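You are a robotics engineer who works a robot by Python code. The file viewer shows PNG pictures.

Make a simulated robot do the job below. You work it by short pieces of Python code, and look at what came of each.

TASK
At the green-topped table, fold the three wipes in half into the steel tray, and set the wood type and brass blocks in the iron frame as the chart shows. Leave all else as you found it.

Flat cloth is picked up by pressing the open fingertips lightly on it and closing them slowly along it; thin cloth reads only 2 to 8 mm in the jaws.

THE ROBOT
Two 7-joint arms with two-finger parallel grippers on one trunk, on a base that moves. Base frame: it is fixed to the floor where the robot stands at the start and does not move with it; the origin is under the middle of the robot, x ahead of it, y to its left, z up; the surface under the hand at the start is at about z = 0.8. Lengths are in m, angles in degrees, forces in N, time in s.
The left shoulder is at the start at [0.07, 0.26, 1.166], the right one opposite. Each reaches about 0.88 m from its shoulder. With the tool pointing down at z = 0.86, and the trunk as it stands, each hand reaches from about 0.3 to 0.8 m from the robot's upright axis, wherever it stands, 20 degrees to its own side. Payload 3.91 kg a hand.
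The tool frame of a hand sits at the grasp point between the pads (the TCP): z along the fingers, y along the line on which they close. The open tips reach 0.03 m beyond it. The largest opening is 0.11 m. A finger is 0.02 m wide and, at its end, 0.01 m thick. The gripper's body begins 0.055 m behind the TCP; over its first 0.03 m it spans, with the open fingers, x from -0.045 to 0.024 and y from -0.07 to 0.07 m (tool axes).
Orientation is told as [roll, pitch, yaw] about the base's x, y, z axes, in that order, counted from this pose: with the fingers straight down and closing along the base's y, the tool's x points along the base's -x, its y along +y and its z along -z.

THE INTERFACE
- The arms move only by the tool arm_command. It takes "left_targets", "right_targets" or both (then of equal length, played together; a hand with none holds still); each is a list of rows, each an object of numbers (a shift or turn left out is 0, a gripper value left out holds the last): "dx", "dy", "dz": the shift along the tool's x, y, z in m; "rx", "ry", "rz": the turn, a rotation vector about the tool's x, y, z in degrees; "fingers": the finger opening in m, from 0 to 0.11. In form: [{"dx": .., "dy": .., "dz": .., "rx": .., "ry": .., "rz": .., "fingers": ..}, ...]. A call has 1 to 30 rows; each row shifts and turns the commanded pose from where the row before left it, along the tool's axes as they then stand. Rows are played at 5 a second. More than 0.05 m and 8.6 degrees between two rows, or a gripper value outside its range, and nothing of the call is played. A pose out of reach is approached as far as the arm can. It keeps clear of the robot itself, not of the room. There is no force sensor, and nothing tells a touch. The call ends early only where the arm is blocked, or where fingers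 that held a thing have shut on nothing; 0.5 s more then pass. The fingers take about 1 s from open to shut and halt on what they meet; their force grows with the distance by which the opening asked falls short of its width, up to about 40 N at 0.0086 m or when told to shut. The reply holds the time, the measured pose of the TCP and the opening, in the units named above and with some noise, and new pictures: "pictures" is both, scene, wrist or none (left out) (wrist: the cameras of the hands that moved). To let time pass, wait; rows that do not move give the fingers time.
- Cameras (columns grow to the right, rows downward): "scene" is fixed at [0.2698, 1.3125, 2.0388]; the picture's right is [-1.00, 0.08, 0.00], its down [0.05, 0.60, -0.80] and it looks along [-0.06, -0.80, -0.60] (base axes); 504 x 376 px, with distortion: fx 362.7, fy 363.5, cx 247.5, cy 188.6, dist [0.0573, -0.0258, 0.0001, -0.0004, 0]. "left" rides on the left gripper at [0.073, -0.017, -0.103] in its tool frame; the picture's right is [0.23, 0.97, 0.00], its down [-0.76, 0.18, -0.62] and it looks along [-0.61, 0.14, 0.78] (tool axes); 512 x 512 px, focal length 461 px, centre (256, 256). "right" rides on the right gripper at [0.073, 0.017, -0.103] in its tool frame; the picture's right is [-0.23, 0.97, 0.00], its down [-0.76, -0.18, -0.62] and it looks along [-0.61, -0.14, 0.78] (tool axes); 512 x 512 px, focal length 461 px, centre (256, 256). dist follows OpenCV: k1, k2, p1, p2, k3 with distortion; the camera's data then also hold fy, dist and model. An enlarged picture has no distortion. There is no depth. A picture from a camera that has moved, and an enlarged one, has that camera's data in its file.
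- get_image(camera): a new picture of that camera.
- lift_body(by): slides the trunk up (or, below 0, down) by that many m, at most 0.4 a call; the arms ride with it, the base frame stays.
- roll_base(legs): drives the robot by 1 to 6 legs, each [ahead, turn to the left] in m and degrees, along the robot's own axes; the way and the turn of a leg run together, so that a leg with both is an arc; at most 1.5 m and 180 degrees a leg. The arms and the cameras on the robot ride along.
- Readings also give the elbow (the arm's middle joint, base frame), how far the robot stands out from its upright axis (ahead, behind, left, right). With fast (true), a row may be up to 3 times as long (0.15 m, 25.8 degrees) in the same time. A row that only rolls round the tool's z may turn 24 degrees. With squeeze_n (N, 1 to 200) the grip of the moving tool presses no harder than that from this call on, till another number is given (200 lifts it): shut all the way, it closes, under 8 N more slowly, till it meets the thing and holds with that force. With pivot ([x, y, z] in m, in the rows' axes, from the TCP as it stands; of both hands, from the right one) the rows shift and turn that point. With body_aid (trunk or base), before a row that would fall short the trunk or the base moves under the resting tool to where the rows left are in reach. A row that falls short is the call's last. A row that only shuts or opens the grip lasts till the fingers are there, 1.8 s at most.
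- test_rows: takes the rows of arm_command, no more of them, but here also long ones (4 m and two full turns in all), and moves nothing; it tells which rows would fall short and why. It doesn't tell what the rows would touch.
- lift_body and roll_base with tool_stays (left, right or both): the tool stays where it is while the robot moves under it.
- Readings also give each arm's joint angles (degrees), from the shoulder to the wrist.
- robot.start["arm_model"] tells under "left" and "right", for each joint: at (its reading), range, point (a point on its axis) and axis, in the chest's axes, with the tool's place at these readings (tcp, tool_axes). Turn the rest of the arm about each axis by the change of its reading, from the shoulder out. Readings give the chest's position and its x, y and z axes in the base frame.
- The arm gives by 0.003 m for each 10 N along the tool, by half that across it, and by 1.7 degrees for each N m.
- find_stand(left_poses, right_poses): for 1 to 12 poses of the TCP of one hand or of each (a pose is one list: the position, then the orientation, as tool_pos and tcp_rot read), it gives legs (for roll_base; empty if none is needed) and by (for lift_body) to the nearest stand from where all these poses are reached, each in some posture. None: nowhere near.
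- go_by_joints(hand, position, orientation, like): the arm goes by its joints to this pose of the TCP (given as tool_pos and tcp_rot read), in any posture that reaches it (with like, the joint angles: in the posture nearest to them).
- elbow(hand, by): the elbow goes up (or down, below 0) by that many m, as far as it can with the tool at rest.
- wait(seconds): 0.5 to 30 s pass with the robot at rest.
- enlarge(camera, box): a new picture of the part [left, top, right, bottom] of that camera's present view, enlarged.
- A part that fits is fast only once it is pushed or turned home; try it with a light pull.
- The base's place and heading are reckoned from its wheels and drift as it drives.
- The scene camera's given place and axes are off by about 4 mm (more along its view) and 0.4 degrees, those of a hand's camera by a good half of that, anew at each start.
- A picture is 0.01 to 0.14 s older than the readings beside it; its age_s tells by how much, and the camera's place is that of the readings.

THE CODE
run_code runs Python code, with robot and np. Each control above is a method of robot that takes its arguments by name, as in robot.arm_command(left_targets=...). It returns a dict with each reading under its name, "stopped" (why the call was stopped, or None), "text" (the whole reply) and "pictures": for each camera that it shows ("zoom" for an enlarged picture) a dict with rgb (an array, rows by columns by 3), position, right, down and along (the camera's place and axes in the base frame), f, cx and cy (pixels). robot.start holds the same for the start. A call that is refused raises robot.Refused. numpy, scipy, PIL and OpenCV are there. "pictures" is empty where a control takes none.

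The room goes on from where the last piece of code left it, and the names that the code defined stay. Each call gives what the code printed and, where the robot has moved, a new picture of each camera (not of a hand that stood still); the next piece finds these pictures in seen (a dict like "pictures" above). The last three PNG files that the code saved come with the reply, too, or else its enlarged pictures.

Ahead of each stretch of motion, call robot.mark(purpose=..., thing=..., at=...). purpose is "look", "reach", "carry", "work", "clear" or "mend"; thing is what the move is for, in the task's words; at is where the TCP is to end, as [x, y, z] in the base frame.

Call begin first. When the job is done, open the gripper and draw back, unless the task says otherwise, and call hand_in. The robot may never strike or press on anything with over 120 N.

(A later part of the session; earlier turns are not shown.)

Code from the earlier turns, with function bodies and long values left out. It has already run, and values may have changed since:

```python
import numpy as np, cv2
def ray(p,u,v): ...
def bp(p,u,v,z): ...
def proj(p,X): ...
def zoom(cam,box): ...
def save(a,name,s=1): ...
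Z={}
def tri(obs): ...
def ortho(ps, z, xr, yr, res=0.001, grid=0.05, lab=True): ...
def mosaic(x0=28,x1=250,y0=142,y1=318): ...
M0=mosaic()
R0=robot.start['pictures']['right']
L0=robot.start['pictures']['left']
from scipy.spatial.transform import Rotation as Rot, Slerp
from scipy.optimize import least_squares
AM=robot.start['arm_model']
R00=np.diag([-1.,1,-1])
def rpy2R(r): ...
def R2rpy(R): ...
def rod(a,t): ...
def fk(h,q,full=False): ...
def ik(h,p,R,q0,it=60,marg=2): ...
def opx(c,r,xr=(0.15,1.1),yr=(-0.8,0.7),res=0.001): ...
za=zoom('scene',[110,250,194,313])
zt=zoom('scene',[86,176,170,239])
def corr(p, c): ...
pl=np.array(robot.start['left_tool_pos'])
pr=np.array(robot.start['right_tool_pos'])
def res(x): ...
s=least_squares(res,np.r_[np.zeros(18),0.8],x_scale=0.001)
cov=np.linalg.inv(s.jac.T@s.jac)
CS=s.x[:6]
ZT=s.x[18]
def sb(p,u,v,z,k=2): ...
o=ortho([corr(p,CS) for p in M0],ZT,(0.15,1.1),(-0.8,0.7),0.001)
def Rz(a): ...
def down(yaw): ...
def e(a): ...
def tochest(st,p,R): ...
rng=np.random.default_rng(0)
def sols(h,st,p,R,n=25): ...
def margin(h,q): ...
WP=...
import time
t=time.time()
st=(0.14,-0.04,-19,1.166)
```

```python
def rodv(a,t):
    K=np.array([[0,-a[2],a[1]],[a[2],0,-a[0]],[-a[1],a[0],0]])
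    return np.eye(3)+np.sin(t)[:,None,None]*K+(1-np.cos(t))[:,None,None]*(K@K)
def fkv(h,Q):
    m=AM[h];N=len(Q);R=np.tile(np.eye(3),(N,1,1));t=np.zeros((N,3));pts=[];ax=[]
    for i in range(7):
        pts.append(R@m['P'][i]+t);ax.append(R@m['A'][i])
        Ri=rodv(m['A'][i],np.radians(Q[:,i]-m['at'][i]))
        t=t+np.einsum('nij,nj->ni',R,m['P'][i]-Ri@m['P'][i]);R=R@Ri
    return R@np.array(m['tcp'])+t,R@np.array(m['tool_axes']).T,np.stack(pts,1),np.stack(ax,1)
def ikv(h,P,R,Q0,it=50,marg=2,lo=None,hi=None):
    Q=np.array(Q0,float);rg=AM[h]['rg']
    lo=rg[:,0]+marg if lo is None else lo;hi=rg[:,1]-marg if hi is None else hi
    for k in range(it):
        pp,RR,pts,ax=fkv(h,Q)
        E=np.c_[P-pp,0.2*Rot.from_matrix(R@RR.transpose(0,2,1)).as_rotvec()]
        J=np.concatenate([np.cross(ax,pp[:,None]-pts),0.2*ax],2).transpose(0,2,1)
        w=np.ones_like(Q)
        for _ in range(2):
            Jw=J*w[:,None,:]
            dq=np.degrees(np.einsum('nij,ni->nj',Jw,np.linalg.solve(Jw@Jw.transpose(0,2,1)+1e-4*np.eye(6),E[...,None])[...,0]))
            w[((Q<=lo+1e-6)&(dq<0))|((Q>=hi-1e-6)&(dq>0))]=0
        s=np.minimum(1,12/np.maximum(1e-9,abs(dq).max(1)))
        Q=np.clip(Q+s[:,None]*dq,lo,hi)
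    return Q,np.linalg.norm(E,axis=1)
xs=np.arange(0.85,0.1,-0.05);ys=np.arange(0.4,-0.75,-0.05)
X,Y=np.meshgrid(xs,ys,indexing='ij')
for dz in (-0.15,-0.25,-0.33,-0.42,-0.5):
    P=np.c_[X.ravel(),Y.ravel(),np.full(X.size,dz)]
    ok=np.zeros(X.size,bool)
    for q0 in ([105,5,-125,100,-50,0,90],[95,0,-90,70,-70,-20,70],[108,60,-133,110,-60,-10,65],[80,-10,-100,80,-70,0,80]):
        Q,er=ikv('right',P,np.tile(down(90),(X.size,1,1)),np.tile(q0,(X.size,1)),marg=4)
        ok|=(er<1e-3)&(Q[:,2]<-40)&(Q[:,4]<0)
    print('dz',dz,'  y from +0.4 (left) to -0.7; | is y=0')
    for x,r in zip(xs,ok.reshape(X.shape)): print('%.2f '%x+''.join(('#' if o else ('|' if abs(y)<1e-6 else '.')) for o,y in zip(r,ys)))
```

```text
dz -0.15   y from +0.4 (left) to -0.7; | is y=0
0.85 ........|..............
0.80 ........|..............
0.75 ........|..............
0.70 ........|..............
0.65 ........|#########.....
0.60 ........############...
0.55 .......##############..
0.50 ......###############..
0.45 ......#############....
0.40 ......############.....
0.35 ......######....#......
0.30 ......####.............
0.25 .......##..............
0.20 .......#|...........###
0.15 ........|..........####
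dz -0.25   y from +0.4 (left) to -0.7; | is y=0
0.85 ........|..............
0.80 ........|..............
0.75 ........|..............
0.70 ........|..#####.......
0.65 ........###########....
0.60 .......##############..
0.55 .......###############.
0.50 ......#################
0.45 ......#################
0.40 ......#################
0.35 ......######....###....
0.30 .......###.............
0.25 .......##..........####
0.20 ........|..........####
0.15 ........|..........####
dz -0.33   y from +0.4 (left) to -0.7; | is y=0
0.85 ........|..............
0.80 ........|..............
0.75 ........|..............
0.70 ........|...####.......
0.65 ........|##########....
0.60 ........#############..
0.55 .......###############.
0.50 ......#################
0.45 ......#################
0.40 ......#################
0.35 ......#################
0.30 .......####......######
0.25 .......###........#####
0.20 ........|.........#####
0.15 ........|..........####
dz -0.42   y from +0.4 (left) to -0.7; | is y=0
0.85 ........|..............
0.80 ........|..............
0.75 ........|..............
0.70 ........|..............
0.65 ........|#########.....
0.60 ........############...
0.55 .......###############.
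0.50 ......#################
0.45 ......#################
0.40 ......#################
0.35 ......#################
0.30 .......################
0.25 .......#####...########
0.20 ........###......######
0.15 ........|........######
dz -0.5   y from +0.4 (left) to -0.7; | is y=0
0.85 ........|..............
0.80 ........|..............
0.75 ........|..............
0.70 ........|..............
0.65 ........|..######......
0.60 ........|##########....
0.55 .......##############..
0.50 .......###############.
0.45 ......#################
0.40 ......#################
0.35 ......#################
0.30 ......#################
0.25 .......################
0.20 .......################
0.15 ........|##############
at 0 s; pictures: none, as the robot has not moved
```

```python
def tilt(psi,t):  # fingers lean toward heading psi by t
    return Rot.from_rotvec(-np.radians(t)*e(psi+90)).as_matrix()
print(tilt(0,25)@np.array([0,0,-1]))
SEEDS=np.array([[105,5,-125,100,-50,0,90],[95,0,-100,70,-70,-20,70],[108,50,-133,120,-60,-10,65]],float)
def bestm(h,Pc,Rc):
    # largest joint margin (deg) at which each pose is still reached
    N=len(Pc);out=np.full(N,-1.);QQ=np.zeros((N,7))
    for mg in (1,4,8,12,16):
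        for q0 in SEEDS[:2]:
            Q,er=ikv(h,Pc,Rc,np.tile(q0,(N,1)),it=40,marg=mg)
            ok=(er<1e-3)&(Q[:,2]<-40)&(Q[:,4]<10)&(Q[:,1]<88)
            out[ok]=mg;QQ[ok]=Q[ok]
    return out,QQ
TC=np.array([0.772,-0.209,0])
tasks={'white':[(WP['white'][0],-18.7,0),(WP['white'][0]+[0,0,.17],-18.7,15)],
'orange':[(WP['orange'][0],-21,0),(WP['orange'][0]+[0,0,.17],-21,15)],
'pink':[(WP['pink'][0],-22.8,0),(WP['pink'][0]+[0,0,.17],-22.8,15)],
'tray':[(TC+0.05*e(-27)+[0,0,0.99],-27,25),(TC-0.06*e(-27)+[0,0,0.845],-27,25)]}
for ax_,zc in [((0.13,-0.03),1.166),((0.13,-0.03),1.25),((0.10,-0.0),1.25),((0.10,-0.0),1.2)]:
    print(ax_,zc)
    for n,T in tasks.items():
        c=T[0][0];b=np.degrees(np.arctan2(c[1]-ax_[1],c[0]-ax_[0]));hs=np.round(b)+np.arange(-24,25,4)
        mm=np.full(len(hs),99.)
        for h,sg in(('left',1),('right',-1)):
            PR=[tochest((*ax_,hd,zc),c+sg*0.095*e(ps+90),tilt(ps,tl)@down(ps-90*sg)) for c,ps,tl in T for hd in hs]
            m,_=bestm(h,np.array([a for a,b in PR]),np.array([b for a,b in PR]))
            mm=np.minimum(mm,m.reshape(len(T),-1).min(0))
        print('  ',n,' '.join('%d:%d'%(a,b) for a,b in zip(hs,mm)))
```

```text
[ 4.22618262e-01 -2.58779051e-17 -9.06307787e-01]
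(0.13, -0.03) 1.166
   white -2:1 2:4 6:8 10:12 14:16 18:16 22:16 26:12 30:12 34:8 38:-1 42:-1 46:-1
   orange -43:-1 -39:-1 -35:-1 -31:-1 -27:-1 -23:1 -19:4 -15:1 -11:-1 -7:-1 -3:-1 1:-1 5:-1
   pink -84:-1 -80:-1 -76:1 -72:8 -68:12 -64:16 -60:16 -56:16 -52:16 -48:12 -44:8 -40:4 -36:1
   tray -40:-1 -36:-1 -32:-1 -28:4 -24:12 -20:16 -16:16 -12:16 -8:8 -4:1 0:-1 4:-1 8:-1
(0.13, -0.03) 1.25
   white -2:1 2:4 6:8 10:8 14:12 18:16 22:16 26:12 30:8 34:4 38:-1 42:-1 46:-1
   orange -43:-1 -39:-1 -35:-1 -31:-1 -27:-1 -23:1 -19:4 -15:1 -11:-1 -7:-1 -3:-1 1:-1 5:-1
   pink -84:-1 -80:-1 -76:-1 -72:8 -68:12 -64:16 -60:16 -56:16 -52:12 -48:12 -44:8 -40:4 -36:1
   tray -40:-1 -36:-1 -32:1 -28:4 -24:12 -20:16 -16:16 -12:16 -8:8 -4:-1 0:-1 4:-1 8:-1
(0.1, -0.0) 1.25
   white -6:1 -2:4 2:8 6:12 10:16 14:16 18:16 22:16 26:8 30:1 34:-1 38:-1 42:-1
   orange -46:-1 -42:-1 -38:-1 -34:1 -30:4 -26:8 -22:12 -18:8 -14:4 -10:1 -6:-1 -2:-1 2:-1
   pink -83:-1 -79:-1 -75:-1 -71:-1 -67:4 -63:12 -59:16 -55:16 -51:16 -47:12 -43:8 -39:4 -35:1
   tray -42:-1 -38:-1 -34:-1 -30:-1 -26:8 -22:12 -18:16 -14:8 -10:-1 -6:-1 -2:-1 2:-1 6:-1
(0.1, -0.0) 1.2
   white -6:1 -2:4 2:8 6:12 10:16 14:16 18:16 22:16 26:12 30:4 34:-1 38:-1 42:-1
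   orange -46:-1 -42:-1 -38:-1 -34:-1 -30:4 -26:4 -22:8 -18:8 -14:4 -10:1 -6:-1 -2:-1 2:-1
   pink -83:-1 -79:-1 -75:-1 -71:-1 -67:8 -63:16 -59:16 -55:16 -51:16 -47:12 -43:8 -39:4 -35:1
   tray -42:-1 -38:-1 -34:-1 -30:-1 -26:1 -22:12 -18:16 -14:8 -10:-1 -6:-1 -2:-1 2:-1 6:-1
at 0 s; pictures: none, as the robot has not moved
```

```python
LAST=dict(robot.start); CMD={}; LOG=[]
def meas(h,r=None):
    r=r or LAST; return np.r_[r[h+'_tool_pos'],r[h+'_tcp_rot'],r[h+'_width']]
def sync(hs=('left','right')):
    for h in hs:
        w=CMD[h][6] if h in CMD else 0.11
        CMD[h]=meas(h);CMD[h][6]=w
sync()
def upd(r):
    LAST.update({k:v for k,v in r.items() if k!='pictures'})
    if r.get('stopped'): print('STOPPED:',r['stopped'])
    return r
def show():
    for h in('left','right'):
        m=meas(h);print(h,m[:3].round(4),m[3:6].round(1),'w',m[6],'| err mm',((m[:3]-CMD[h][:3])*1000).round(1),'q',LAST[h+'_joint angles'])
    print('base',LAST['robot x, y, heading'],'chest',LAST['chest position'],'t',LAST['clock'])
def W(p,yaw,w,roll=0,pitch=0): return np.r_[p,roll,pitch,yaw,w]
def plan(wps,v=0.045,om=8.0,blend=0.04,ease=True):
    """wps: {hand:[7-vectors]}; v: m per row (one value or one per segment). Gives the sampled poses."""
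    hs=list(wps);n=len(wps[hs[0]])
    V=np.array([np.concatenate([CMD[h] if i<0 else wps[h][i] for h in hs]) for i in range(-1,n)],float)
    for k in range(len(hs)): V[:,7*k+5]=np.degrees(np.unwrap(np.radians(V[:,7*k+5]))) if False else V[:,7*k+5]
    vs=np.broadcast_to(v,(n,)).astype(float)
    def dist(d): return max(np.linalg.norm(d[7*k:7*k+3]) for k in range(len(hs)))
    def cost(d,vv): return max(max(np.linalg.norm(d[7*k:7*k+3])/vv,np.linalg.norm(d[7*k+3:7*k+6])/om,abs(d[7*k+6])/0.025) for k in range(len(hs)))
    pts=[V[0]];sp=[]
    bl=np.broadcast_to(blend,(n,))
    for i in range(1,n+1):
        if i<n and bl[i-1]>0:
            a,b=V[i-1]-V[i],V[i+1]-V[i]
            A=V[i]+a*min(0.5,bl[i-1]/max(dist(a),1e-6));B=V[i]+b*min(0.5,bl[i-1]/max(dist(b),1e-6))
            pts.append(A);sp.append(vs[i-1])
            for t in np.linspace(0,1,11)[1:]:
                pts.append((1-t)**2*A+2*t*(1-t)*V[i]+t*t*B);sp.append(vs[i-1]*(1-t)+vs[i]*t)
        else: pts.append(V[i]);sp.append(vs[i-1])
    pts=np.array(pts);c=np.r_[0,np.cumsum([cost(d,s)+1e-9 for d,s in zip(np.diff(pts,axis=0),sp)])]
    if ease and c[-1]>2.5:
        N=int(np.ceil(c[-1]+1.0));wt=np.ones(N);wt[0]=wt[-1]=0.5
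    else: N=max(1,int(np.ceil(c[-1]-1e-6)));wt=np.ones(N)
    s=np.cumsum(wt)/wt.sum()*c[-1]
    P=np.stack([np.interp(s,c,pts[:,j]) for j in range(pts.shape[1])],1)
    return {h:P[:,7*k:7*k+7] for k,h in enumerate(hs)}
def torows(start,P):
    rows=[];a=start
    for b in P:
        Ra,Rb=rpy2R(a[3:6]),rpy2R(b[3:6]);d=Ra.T@(b[:3]-a[:3]);rv=Rot.from_matrix(Ra.T@Rb).as_rotvec(degrees=True)
        r=dict(zip(('dx','dy','dz','rx','ry','rz'),map(float,np.r_[d,rv])))
        if abs(b[6]-a[6])>1e-6: r['fingers']=float(np.clip(b[6],0,0.11))
        rows.append(r);a=b
    return rows
def test(PP):
    n=len(next(iter(PP.values())));k=int(np.ceil(n/30))
    idx=sorted(set(list(range(k-1,n,k))+[n-1]))[-30:]
    r=robot.test_rows(**{h+'_targets':torows(CMD[h],P[idx]) for h,P in PP.items()})
    print(n,'rows; test:',r['text'][:700]);return r
def play(PP,pictures='none',**kw):
    n=len(next(iter(PP.values())));k=int(np.ceil(n/30));cuts=np.linspace(0,n,k+1).round().astype(int)
    for a,b in zip(cuts[:-1],cuts[1:]):
        r=upd(robot.arm_command(pictures=pictures if b==n else 'none',**{h+'_targets':torows(CMD[h],P[a:b]) for h,P in PP.items()},**kw))
        for h,P in PP.items(): CMD[h]=P[b-1].copy()
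        if r.get('stopped'):
            print(r['text']);raise RuntimeError('stopped')
    return r
def mark(purpose,thing,at): robot.mark(purpose=purpose,thing=thing,at=[float(x) for x in at[:3]])
def roll(legs,**kw):
    r=upd(robot.roll_base(legs=legs,**kw));sync();return r
def snap(cam,tag=''):
    p=robot.get_image(camera=cam)['pictures'][cam];p=dict(p);p['cam']=cam;p['tag']=tag;p['base']=list(LAST['robot x, y, heading'])
    if cam!='scene': p['tool']=meas(cam)
    LOG.append(p);return p
wc,ps=WP['white']
mark('reach','white wipe',wc+0.095*e(ps+90))
r=roll([[0.118,10]])
print(r['text']);show()
```

```text
clock: 1.9
left_tool_pos: [0.4777, 0.4859, 1.0282]
left_tcp_rot: [0.0, 0.0, 10.1]
left_width: 0.1101
left_joint angles: [-35.6, 130.9, 34.4, 118.9, -66.0, 23.7, 148.2]
left_elbow: [0.264, 0.579, 1.363]
right_tool_pos: [0.5398, -0.3256, 0.9424]
right_tcp_rot: [0.1, 0.0, 10.0]
right_width: 0.1101
right_joint angles: [127.3, 65.0, -129.1, 136.5, -76.1, 7.1, 157.1]
right_elbow: [0.444, -0.535, 1.261]
trunk travel left (down, up): [-0.676, 0.264]
robot x, y, heading: [0.1169, 0.0099, 9.9]
stands out: [0.49, 0.28, 0.62, 0.67]
chest position: [0.1178, 0.0094, 1.166]
chest axes: [[0.9847, 0.174, 0.0007], [-0.174, 0.9847, 0.0004], [-0.0006, -0.0005, 1.0]]
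left [0.4777 0.4859 1.0282] [ 0.   0.  10.1] w 0.1101 | err mm [0. 0. 0.] q [-35.6, 130.9, 34.4, 118.9, -66.0, 23.7, 148.2]
right [ 0.5398 -0.3256  0.9424] [ 0.1  0.  10. ] w 0.1101 | err mm [0. 0. 0.] q [127.3, 65.0, -129.1, 136.5, -76.1, 7.1, 157.1]
base [0.1169, 0.0099, 9.9] chest [0.1178, 0.0094, 1.166] t 1.9
at 2 s; pictures: scene, right, left
```

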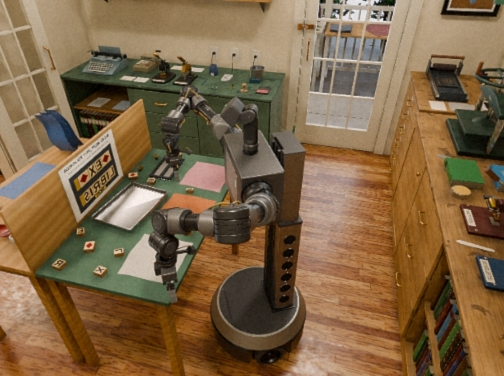

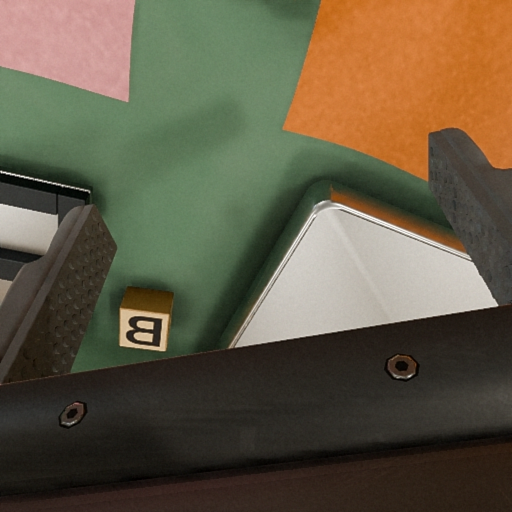

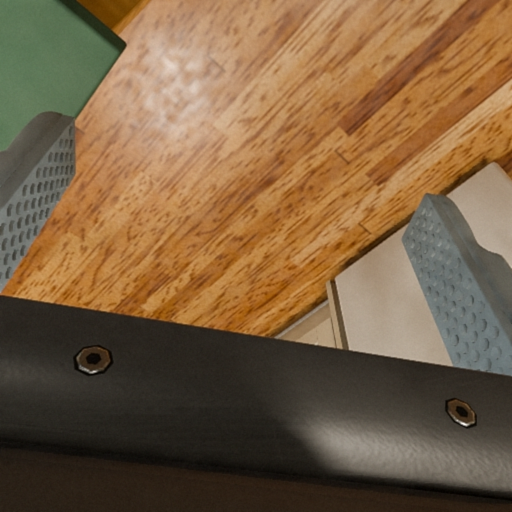

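```python
R1=snap('right','s1');L1=snap('left','s1')
M1=mosaic()
print(tri([(R0,322,321),(R1,129,101)]))
o=ortho([corr(p,CS) for p in M1],ZT,(0.15,1.1),(-0.8,0.7),0.001);save(o,'o.png')
def stand(): 
    c=LAST['chest position'];a=LAST['chest axes'][0];return (c[0],c[1],np.degrees(np.arctan2(a[1],a[0])),c[2])
for h,sg in(('left',1),('right',-1)):
  for z in (0.97,0.833):
    p=wc+sg*0.095*e(ps+90);p[2]=z
    pc,Rc=tochest(stand(),p,down(ps-90*sg))
    m,Q=bestm(h,pc[None],Rc[None]);print(h,z,p.round(3),m,Q.round(0))
```

```text
(array([ 0.55163631, -0.39586949,  0.79657001]), [array([ 0.2, -0.2]), array([-0.4,  0.2])])
left 0.97 [0.629 0.248 0.97 ] [16.] [[ 114.   16. -117.   95.  -68.   21.   49.]]
left 0.833 [0.629 0.248 0.833] [16.] [[  95.   16. -113.   90.  -68.    5.   44.]]
right 0.97 [0.569 0.069 0.97 ] [16.] [[ 114.    2. -108.  105.  -67.   18.  131.]]
right 0.833 [0.569 0.069 0.833] [16.] [[  95.    1. -112.   99.  -67.    2.  127.]]
at 2 s; pictures: o.png
```

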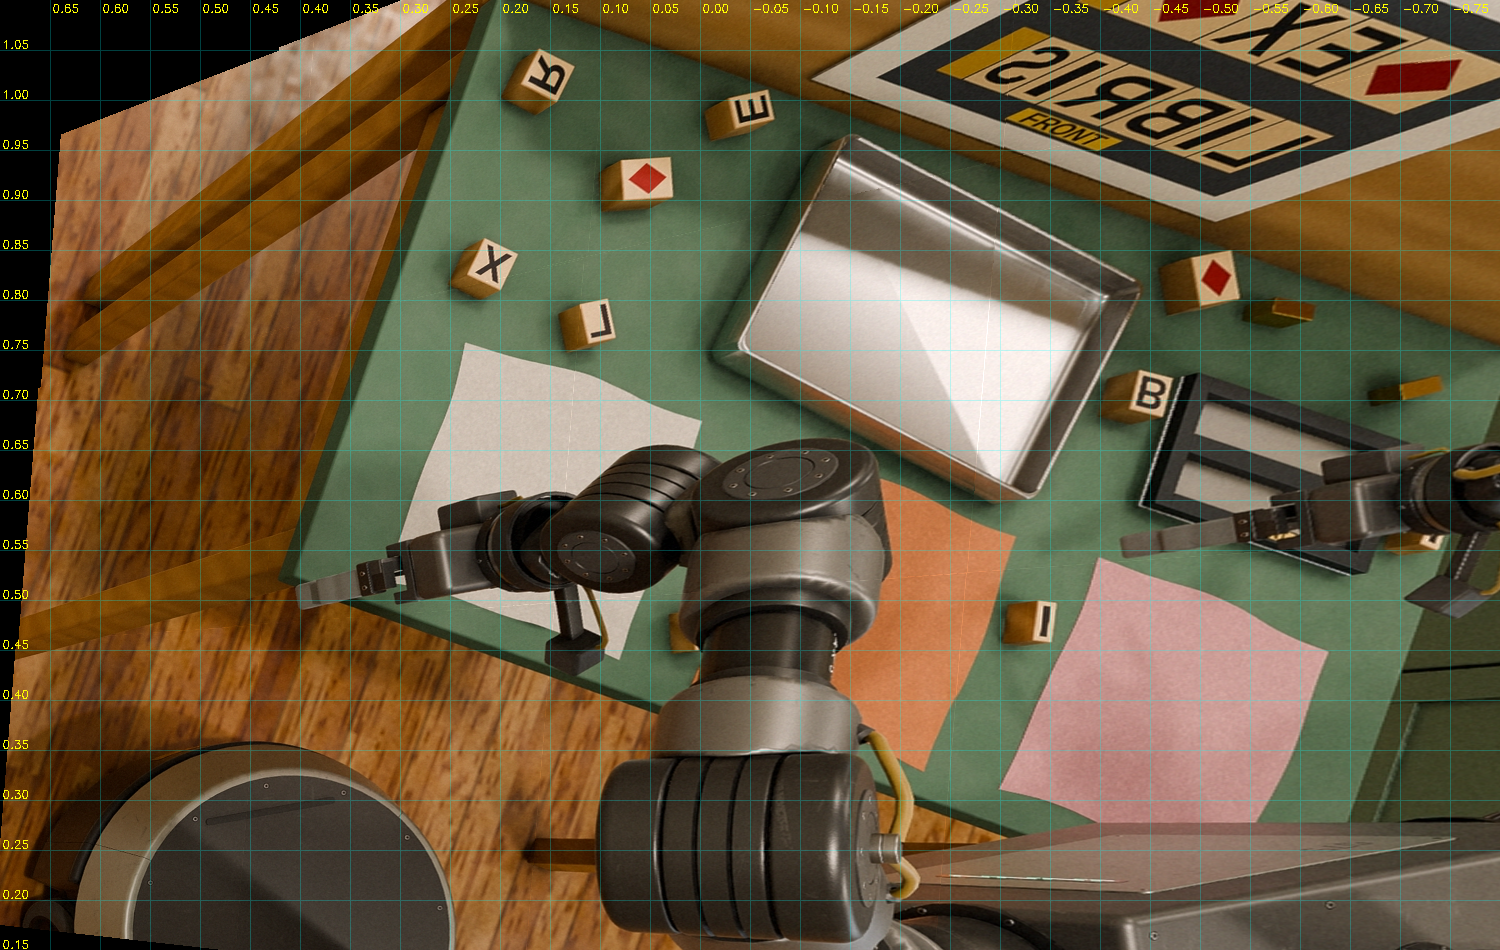

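```python
q0=np.array(LAST['left_joint angles']);q1=np.array([114,16,-117,95,-68,21,49.])
for t in np.linspace(0,1,7):
    p,R,pts,_=fk('left',q0+(q1-q0)*t,True);print(p.round(2),R[:,2].round(2),pts[3].round(2))
pL=wc+0.095*e(ps+90);pL[2]=0.97
mark('reach','white wipe',[*pL[:2],0.83])
try:
    r=upd(robot.go_by_joints(hand='left',position=[float(x) for x in pL],orientation=[0,0,ps-90],like=list(q1)))
    sync(['left']);show()
except robot.Refused as ex: print('refused',ex)
```

```text
[ 0.44  0.41 -0.14] [-0.  0. -1.] [0.24 0.53 0.2 ]
[ 0.39  0.51 -0.15] [ 0.12 -0.18 -0.98] [0.13 0.61 0.14]
[ 0.39  0.49 -0.23] [ 0.18 -0.45 -0.87] [0.1  0.64 0.02]
[ 0.43  0.38 -0.29] [ 0.1  -0.68 -0.73] [ 0.17  0.62 -0.08]
[ 0.47  0.24 -0.28] [-0.1  -0.7  -0.71] [ 0.29  0.55 -0.1 ]
[ 0.5   0.15 -0.25] [-0.2  -0.46 -0.87] [ 0.4   0.45 -0.01]
[ 0.55  0.15 -0.19] [ 0. -0. -1.] [0.41 0.34 0.14]
left [0.6298 0.2485 0.9698] [   0.     0.2 -108.9] w 0.1101 | err mm [0. 0. 0.] q [112.7, 16.4, -114.9, 95.3, -70.1, 19.9, 48.7]
right [ 0.5405 -0.3251  0.9422] [ 0.1  0.1 10. ] w 0.1101 | err mm [ 0.7  0.5 -0.2] q [127.4, 65.0, -129.1, 136.5, -76.1, 7.1, 157.1]
base [0.1169, 0.0099, 9.9] chest [0.1186, 0.0099, 1.1658] t 7.6
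at 8 s; pictures: scene, left
```

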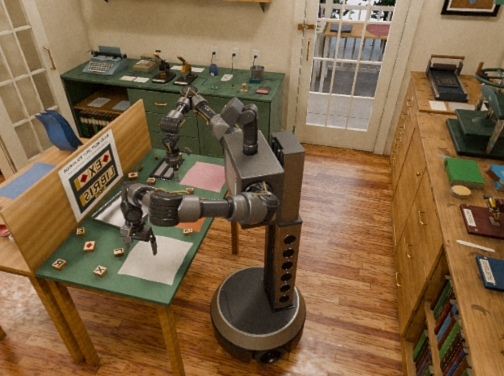

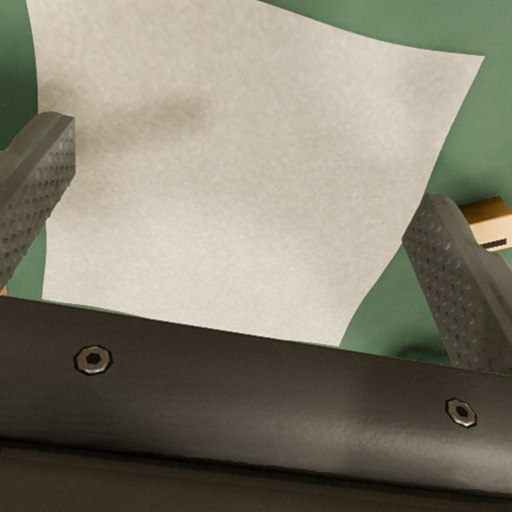

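```python
L2=snap('left','white hover')
sync()
pR=wc-0.095*e(ps+90);pR[2]=0.93
pL2=pL.copy();pL2[2]=0.93
PP=plan({'left':[W(pL2,ps-90,0.05)],'right':[W(pR,ps+90,0.05)]})
r=test(PP)
print({k:v for k,v in r.items() if k not in('text','pictures')})
```

```text
10 rows; test: every row is in reach
{'stopped': None, 'every row is in reach': ''}
at 8 s; pictures: scene
```

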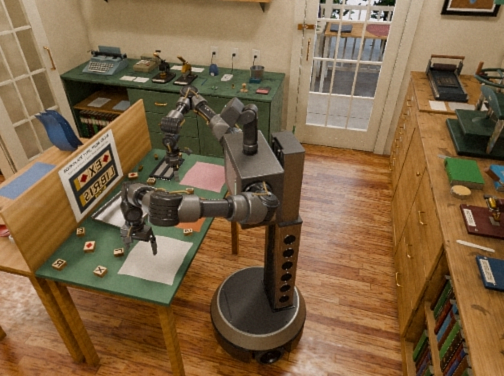

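```python
mark('reach','white wipe',[*pR[:2],0.83])
r=play(PP);show()
L3=snap('left','white hover2');R3=snap('right','white hover2')
save(np.hstack([ortho([L3],0.801,(0.38,0.82),(-0.08,0.38),0.0007),ortho([R3],0.801,(0.38,0.82),(-0.08,0.38),0.0007)]),'a.png')
```

```text
left [0.6301 0.2481 0.9304] [-1.000e-01 -1.000e-01 -1.085e+02] w 0.0498 | err mm [ 0.6 -0.4  0.4] q [108.4, 16.4, -116.0, 94.9, -67.9, 15.9, 49.1]
right [0.5678 0.0689 0.93  ] [ 0.1  0.  71.3] w 0.0495 | err mm [-0.7  0.4  0. ] q [111.4, 0.9, -113.8, 105.6, -61.9, 14.7, 132.6]
base [0.1169, 0.0099, 9.9] chest [0.1187, 0.0098, 1.1663] t 10.0
at 10 s; pictures: scene, right, left, a.png
```

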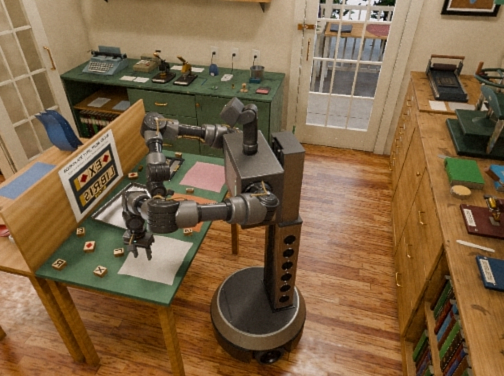

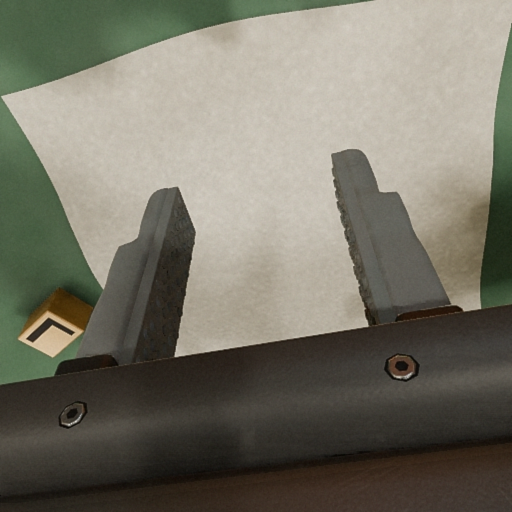

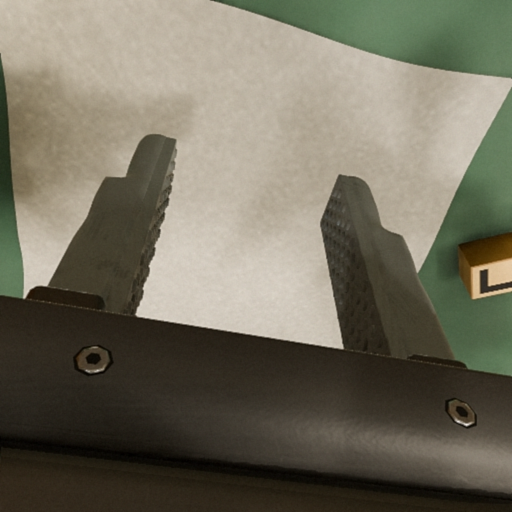

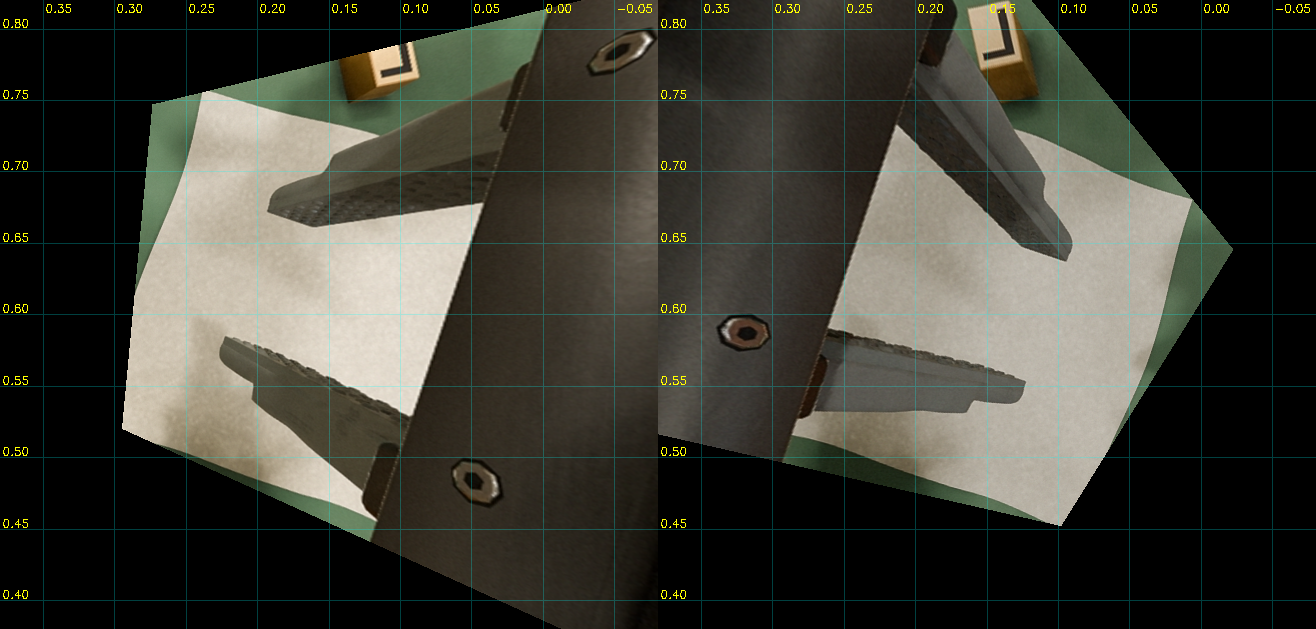

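```python
print(tri([(R3,2,96),(L2,339,345)]))
print(tri([(L2,483,57),(L3,513,78)]))
print(bp(L2,42,298,0.801),bp(L2,483,57,0.801),bp(L2,339,345,0.801),bp(R3,2,96,0.801),bp(L0,113,121,0.801))
wc=np.array([0.600,0.162,0.833])
pL=wc+0.095*e(ps+90);pR=wc-0.095*e(ps+90)
def at(p,z): return np.r_[p[:2],z]
PP=plan({'left':[W(at(pL,0.85),ps-90,0.05),W(at(pL,0.834),ps-90,0.05)],'right':[W(at(pR,0.85),ps+90,0.05),W(at(pR,0.834),ps+90,0.05)]},v=[0.03,0.008],blend=0)
r=play(PP);show()
```

```text
(array([0.67856888, 0.00648155, 0.80407672]), [array([-0.9,  0.3]), array([-0.5, -0.3])])
(array([0.76098203, 0.23547399, 0.79257074]), [array([ 0.1, -0.1]), array([-0.1,  0.1])])
[0.44009777 0.08430605 0.801     ] [0.75724708 0.23807098 0.801     ] [0.67944507 0.00241976 0.801     ] [0.68005804 0.00666178 0.801     ] [0.5198042  0.31775555 0.801     ]
left [0.6302 0.2514 0.8345] [-1.000e-01 -1.000e-01 -1.085e+02] w 0.0498 | err mm [-0.3 -0.6  0.5] q [98.6, 15.1, -120.4, 90.9, -61.7, 8.0, 47.0]
right [0.5695 0.0721 0.8334] [ 0.1  0.1 71.3] w 0.0495 | err mm [-0.   0.1 -0.6] q [100.6, -2.0, -120.4, 100.1, -58.0, 5.5, 129.6]
base [0.1169, 0.0099, 9.9] chest [0.1186, 0.0099, 1.166] t 11.8
at 12 s; pictures: scene, right, left
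```

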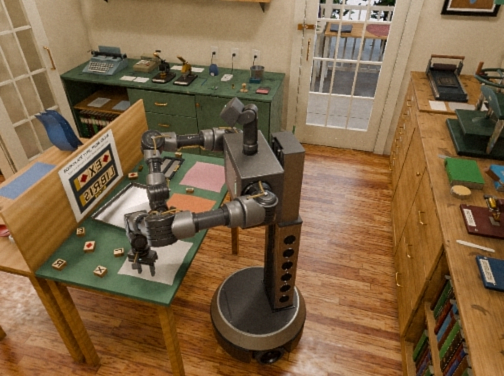

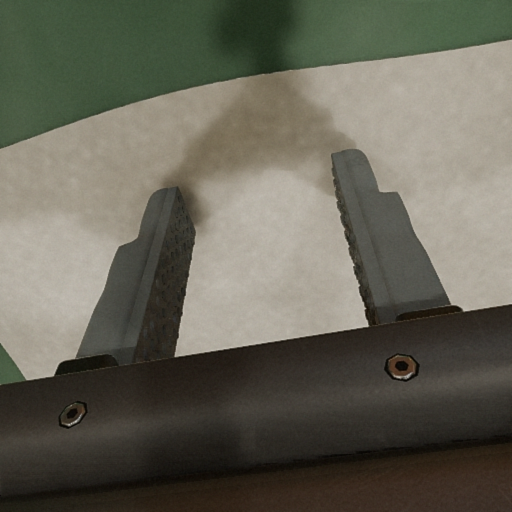

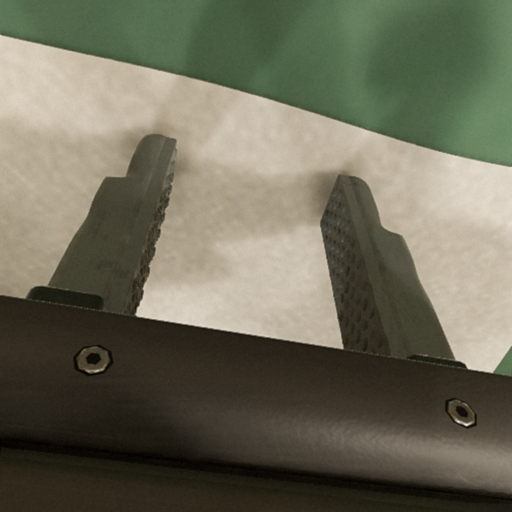

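```python
def nudge(d,hs=('left','right'),w=None,n=1,**kw):
    PP={}
    for h in hs:
        t=CMD[h].copy();t[:3]+=d[h] if isinstance(d,dict) else d
        if w is not None:t[6]=w
        PP[h]=np.array([CMD[h]+(t-CMD[h])*(i+1)/n for i in range(n)])
    return play(PP,**kw)
mark('reach','white wipe',at(pR,0.83))
nudge(np.array([0,0,-0.004]),n=2);show()
```

```text
left [0.6308 0.2518 0.8312] [ 0.000e+00 -1.000e-01 -1.085e+02] w 0.0498 | err mm [ 0.3 -0.2  1.2] q [98.2, 15.0, -120.5, 90.5, -61.5, 7.8, 46.7]
right [0.5697 0.0724 0.8311] [ 0.1  0.1 71.2] w 0.0495 | err mm [0.2 0.4 1.1] q [100.3, -2.1, -120.5, 99.9, -58.0, 5.3, 129.4]
base [0.1169, 0.0099, 9.9] chest [0.1185, 0.01, 1.166] t 12.5
at 12 s; pictures: scene, left
```

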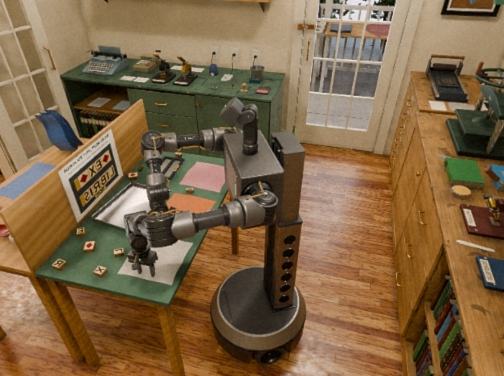

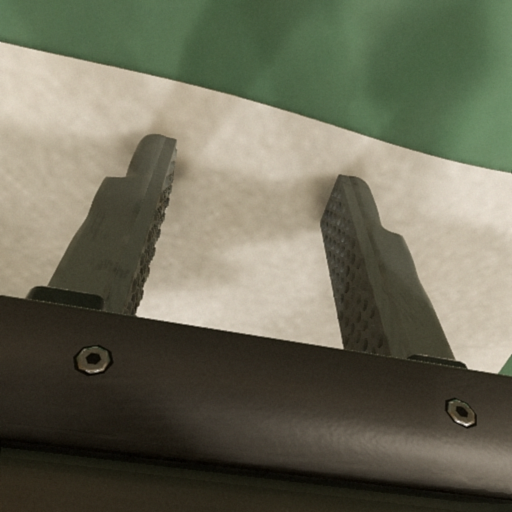

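```python
mark('work','white wipe',at(pR,0.831))
nudge({'left':np.array([0,0,-0.0007]),'right':np.zeros(3)},w=0.0,n=10);show()
a=snap('left');b=snap('right')
z=zoom('scene',[110,222,206,294])
save(np.hstack([a['rgb'],b['rgb']]),'a.png');save(z['rgb'],'b.png',2)
```

```text
left [0.6305 0.2517 0.8311] [-1.000e-01 -2.000e-01 -1.085e+02] w 0.0021 | err mm [ 0.  -0.3  1.8] q [98.1, 15.0, -120.5, 90.2, -61.5, 8.0, 46.6]
right [0.5691 0.0724 0.8311] [ 0.1 -0.2 71.3] w 0.0018 | err mm [-0.4  0.4  1.1] q [100.2, -2.0, -120.4, 100.0, -57.9, 5.0, 129.4]
base [0.1169, 0.0099, 9.9] chest [0.1179, 0.0098, 1.166] t 15.6
at 16 s; pictures: scene, right, left, a.png, b.png
```

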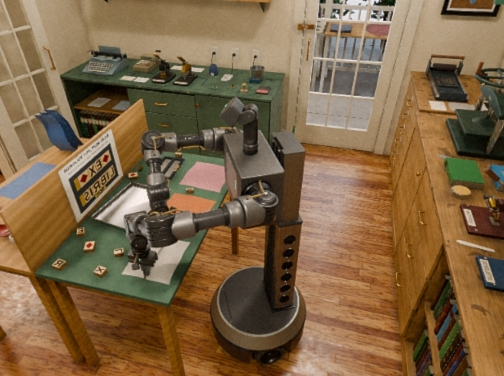

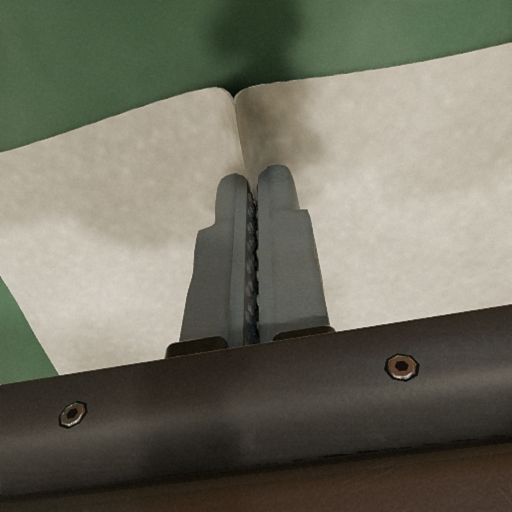

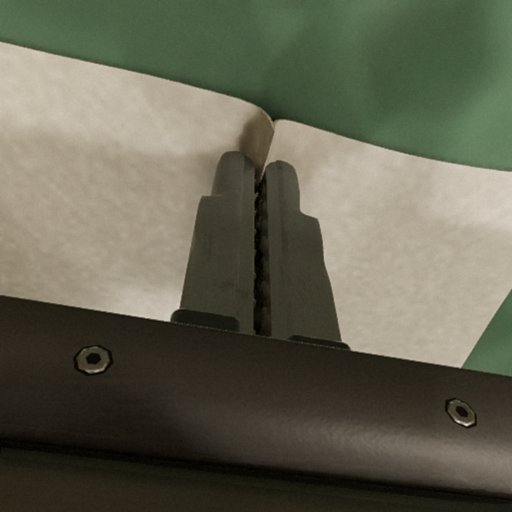

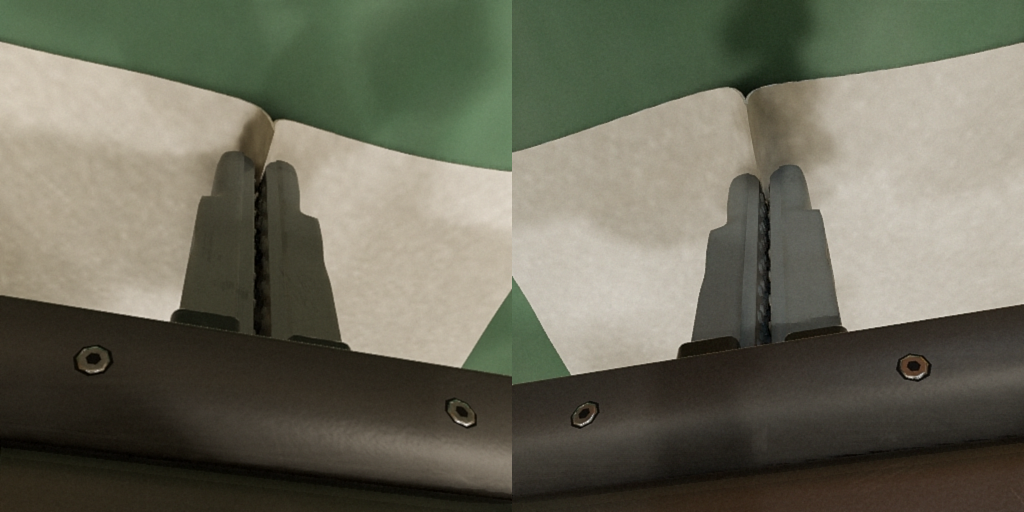

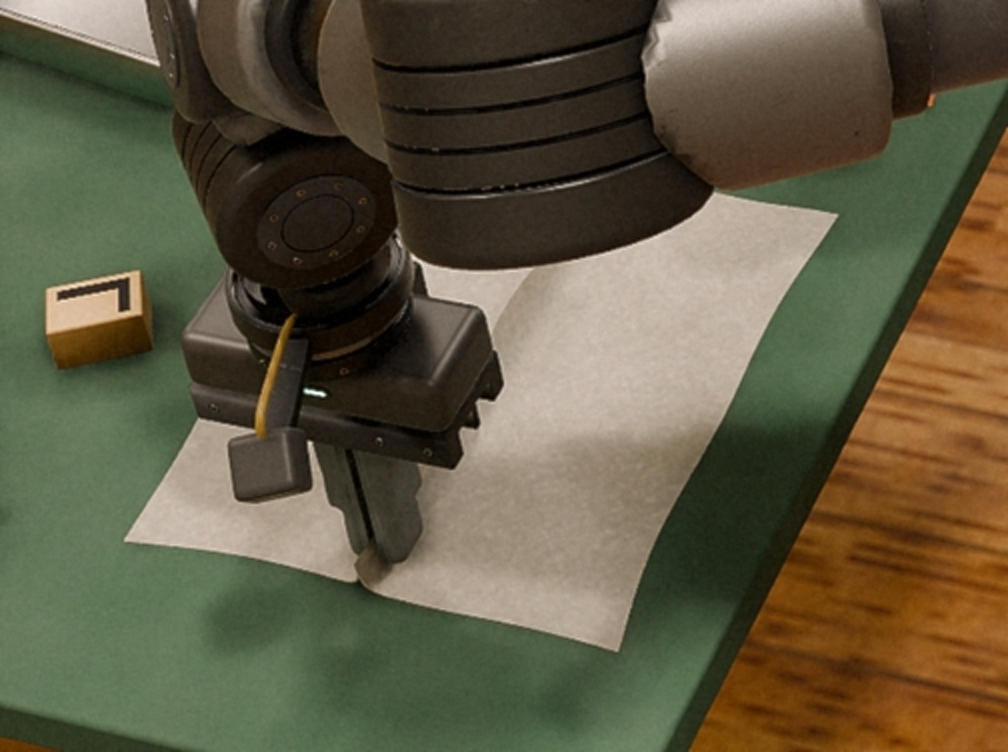

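```python
HALF=0.095
def pair(tip,psi,t,w,half=None):
    half=half or HALF
    d=tilt(psi,t)@np.array([0,0,-1.]);c=np.array(tip,float)-0.03*d
    return {'left':W(c+half*e(psi+90),psi-90,w,roll=t),'right':W(c-half*e(psi+90),psi+90,w,roll=-t)}
def seq(*ps_): return {h:[p[h] for p in ps_] for h in ps_[0]}
PP=plan(seq(pair(at(wc,0.90),ps,0,0),pair(at(wc,0.965)+0.02*e(10),ps+15,10,0)),v=[0.02,0.025],om=4,blend=0.03)
test(PP)
mark('work','white wipe',PP['right'][-1])
play(PP);show()
z=zoom('scene',[100,205,212,289]);save(z['rgb'],'b.png',2)
```

```text
11 rows; test: every row is in reach
left [0.6212 0.2608 0.9944] [  9.8  -0.1 -93.5] w 0.0021 | err mm [ 0.6  0.2 -0.1] q [114.6, 23.3, -110.3, 106.6, -70.1, 9.5, 69.4]
right [0.6085 0.0716 0.9945] [-9.8 -0.1 86.3] w 0.0018 | err mm [ 0.1  0.6 -0. ] q [120.8, -0.3, -114.6, 103.7, -63.5, 15.5, 116.1]
base [0.1169, 0.0099, 9.9] chest [0.1189, 0.01, 1.1665] t 18.3
at 19 s; pictures: scene, right, left, b.png
```

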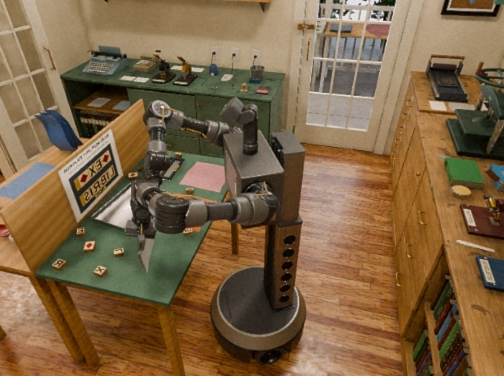

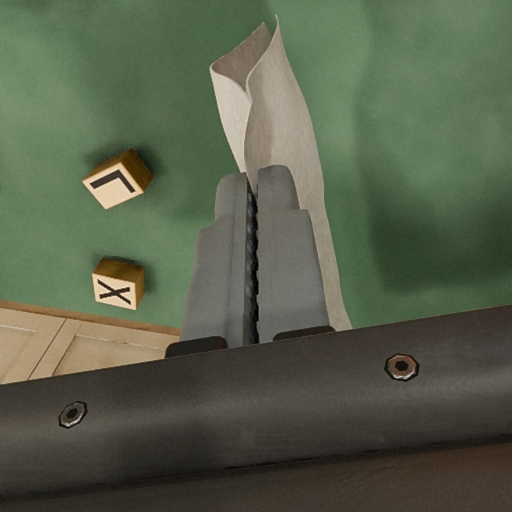

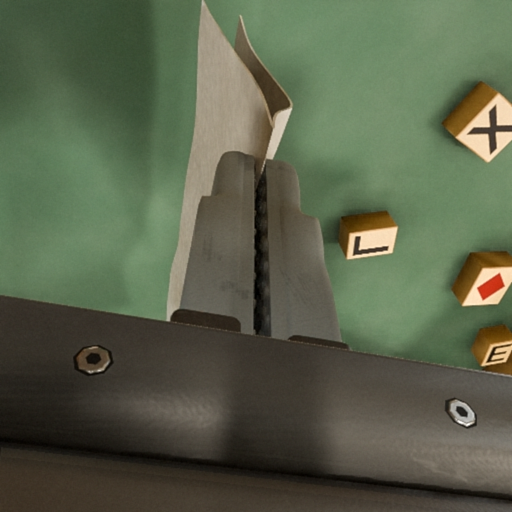

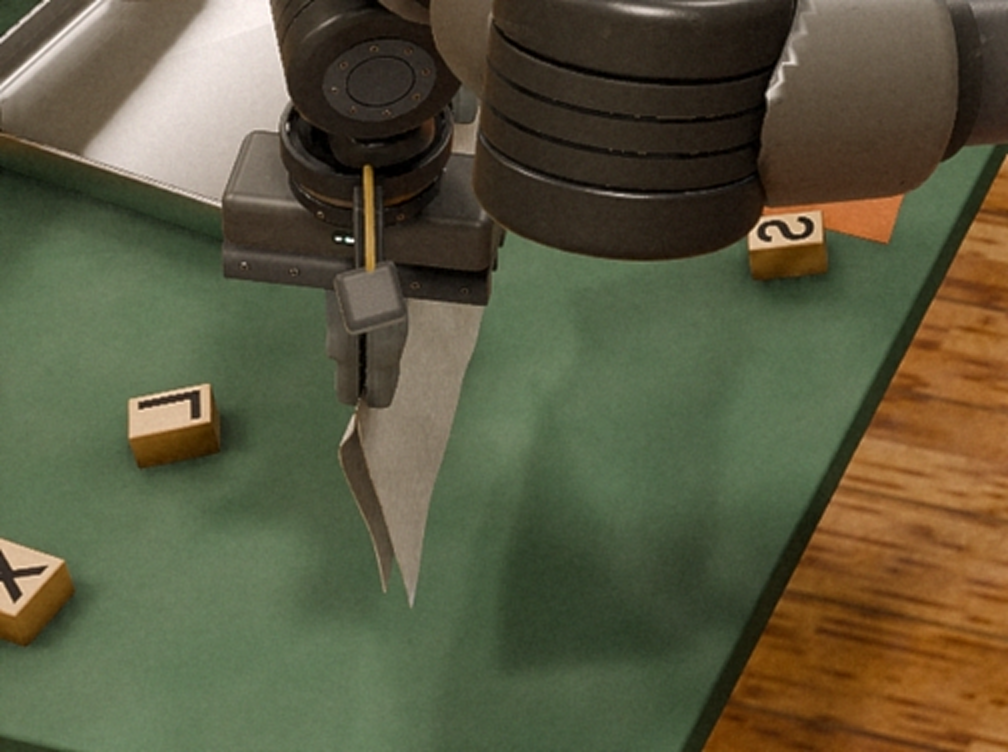

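```python
a=snap('left','hang');b=snap('right','hang');zc=corr(z,CS)
print(tri([(a,203,0),(zc,411/2,608/2)]));print(tri([(a,240,15),(zc,386/2,592/2)]))
mark('carry','white wipe',[0.75,-0.3,0.85])
r=roll([[0,-29]]);show()
a=snap('left','tray');b=snap('right','tray')
save(np.hstack([ortho([a],0.828,(0.55,1.0),(-0.45,0.05),0.0007),ortho([b],0.828,(0.55,1.0),(-0.45,0.05),0.0007)]),'a.png')
```

```text
(array([0.61739365, 0.29133271, 0.85862733]), [array([ 5.8, -0.9]), array([ 2.9, -0.7])])
(array([0.63080349, 0.28830359, 0.86638044]), [array([-0.7,  0. ]), array([-0.3,  0. ])])
left [ 0.6797 -0.0159  0.9943] [   9.9   -0.2 -122.6] w 0.0021 | err mm [0. 0. 0.] q [114.6, 23.2, -110.2, 106.6, -70.1, 9.5, 69.5]
right [ 0.5756 -0.1744  0.9943] [-9.9  0.  57.2] w 0.0018 | err mm [0. 0. 0.] q [120.7, -0.3, -114.6, 103.9, -63.6, 15.4, 116.2]
base [0.1194, 0.0059, -19.2] chest [0.1188, 0.0105, 1.1665] t 21.3
at 22 s; pictures: scene, right, left, a.png
```

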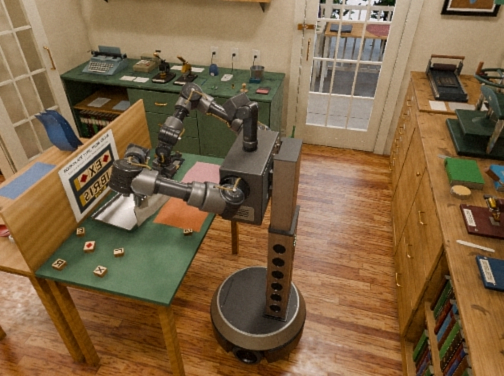

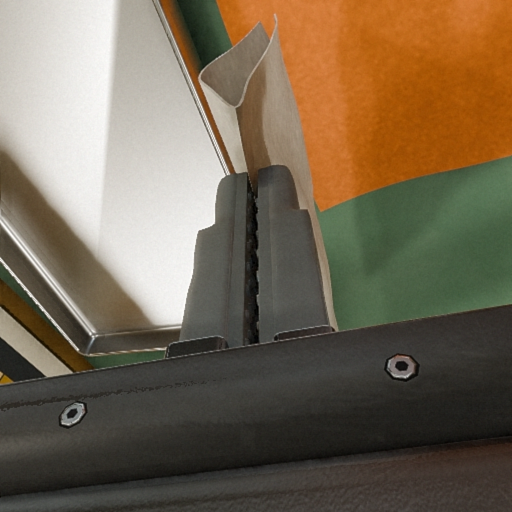

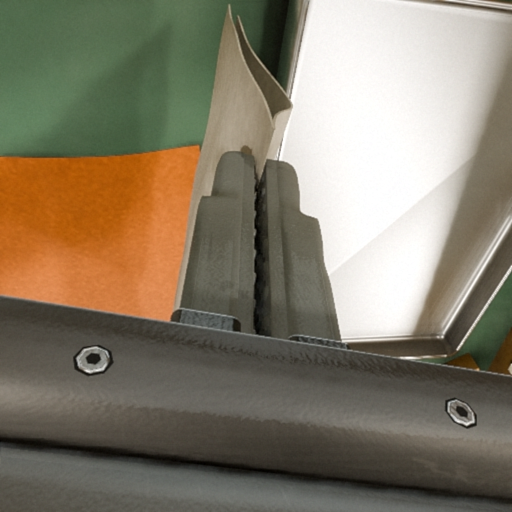

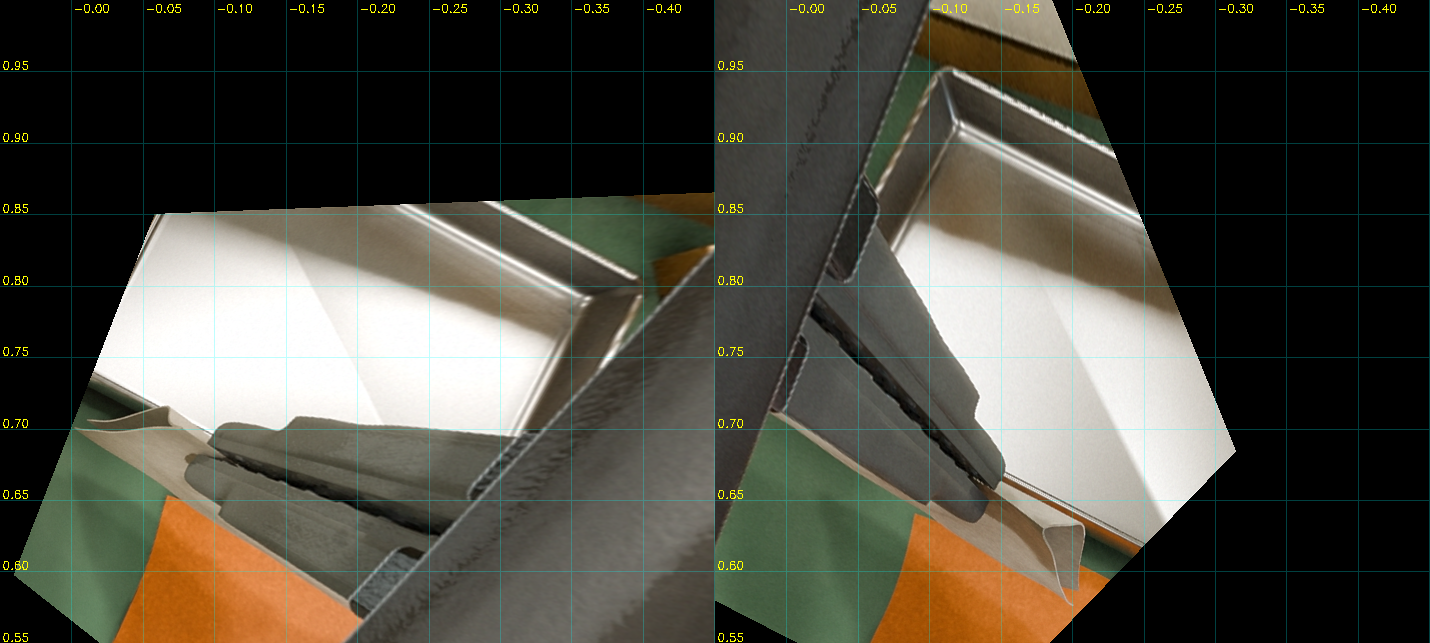

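```python
TC=np.array([0.772,-0.205,0]);TP=-27
def T(s,z,l=0): return TC+s*e(TP)+l*e(TP+90)+[0,0,z]
def laypaths(zf,s0=0):
    A=seq(pair(T(s0+0.03,0.965),TP,24,0),pair(T(s0+0.08,zf+0.122),TP,28,0))
    B=seq(*[pair(T(s0+s,zf+dz),TP,28,0) for s,dz in [(0.068,0.102),(0.045,0.087),(0.0,0.052),(-0.03,0.024),(-0.048,0.010)]])
    return A,B
A,B=laypaths(0.803)
AB={h:A[h]+B[h] for h in A}
PP=plan(AB,v=[0.03,0.02,0.012,0.012,0.012,0.012,0.008],om=4,blend=0.02)
r=test(PP)
```

```text
27 rows; test: every row is in reach
at 22 s; pictures: scene
```

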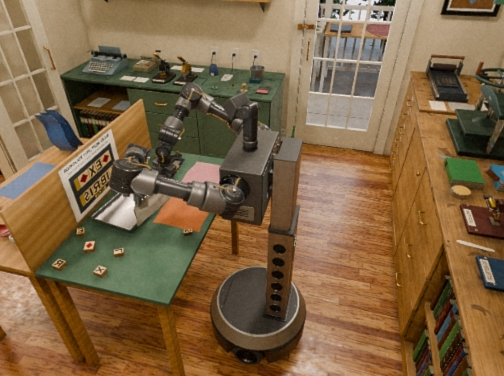

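```python
mark('carry','white wipe',PP['right'][-1])
k=int(np.argmin(np.linalg.norm(PP['right'][:,:3]-B['right'][1][:3],axis=1)))+2
play({h:P[:k] for h,P in PP.items()});show()
z=zoom('scene',[80,170,176,242]);save(z['rgb'],'b.png',2)
```

```text
left [ 0.8345 -0.1309  0.909 ] [  27.8    0.2 -117.2] w 0.0018 | err mm [-0.  -0.7 -0.3] q [99.5, 7.5, -117.2, 66.4, -53.0, -3.8, 54.2]
right [ 0.7484 -0.2999  0.9091] [-27.8  -0.3  63. ] w 0.0018 | err mm [ 0.1 -0.4 -0.2] q [102.8, 1.5, -122.9, 70.3, -57.2, -4.6, 79.4]
base [0.1195, 0.0058, -19.1] chest [0.1189, 0.0094, 1.1662] t 25.7
at 26 s; pictures: scene, right, left, b.png
```

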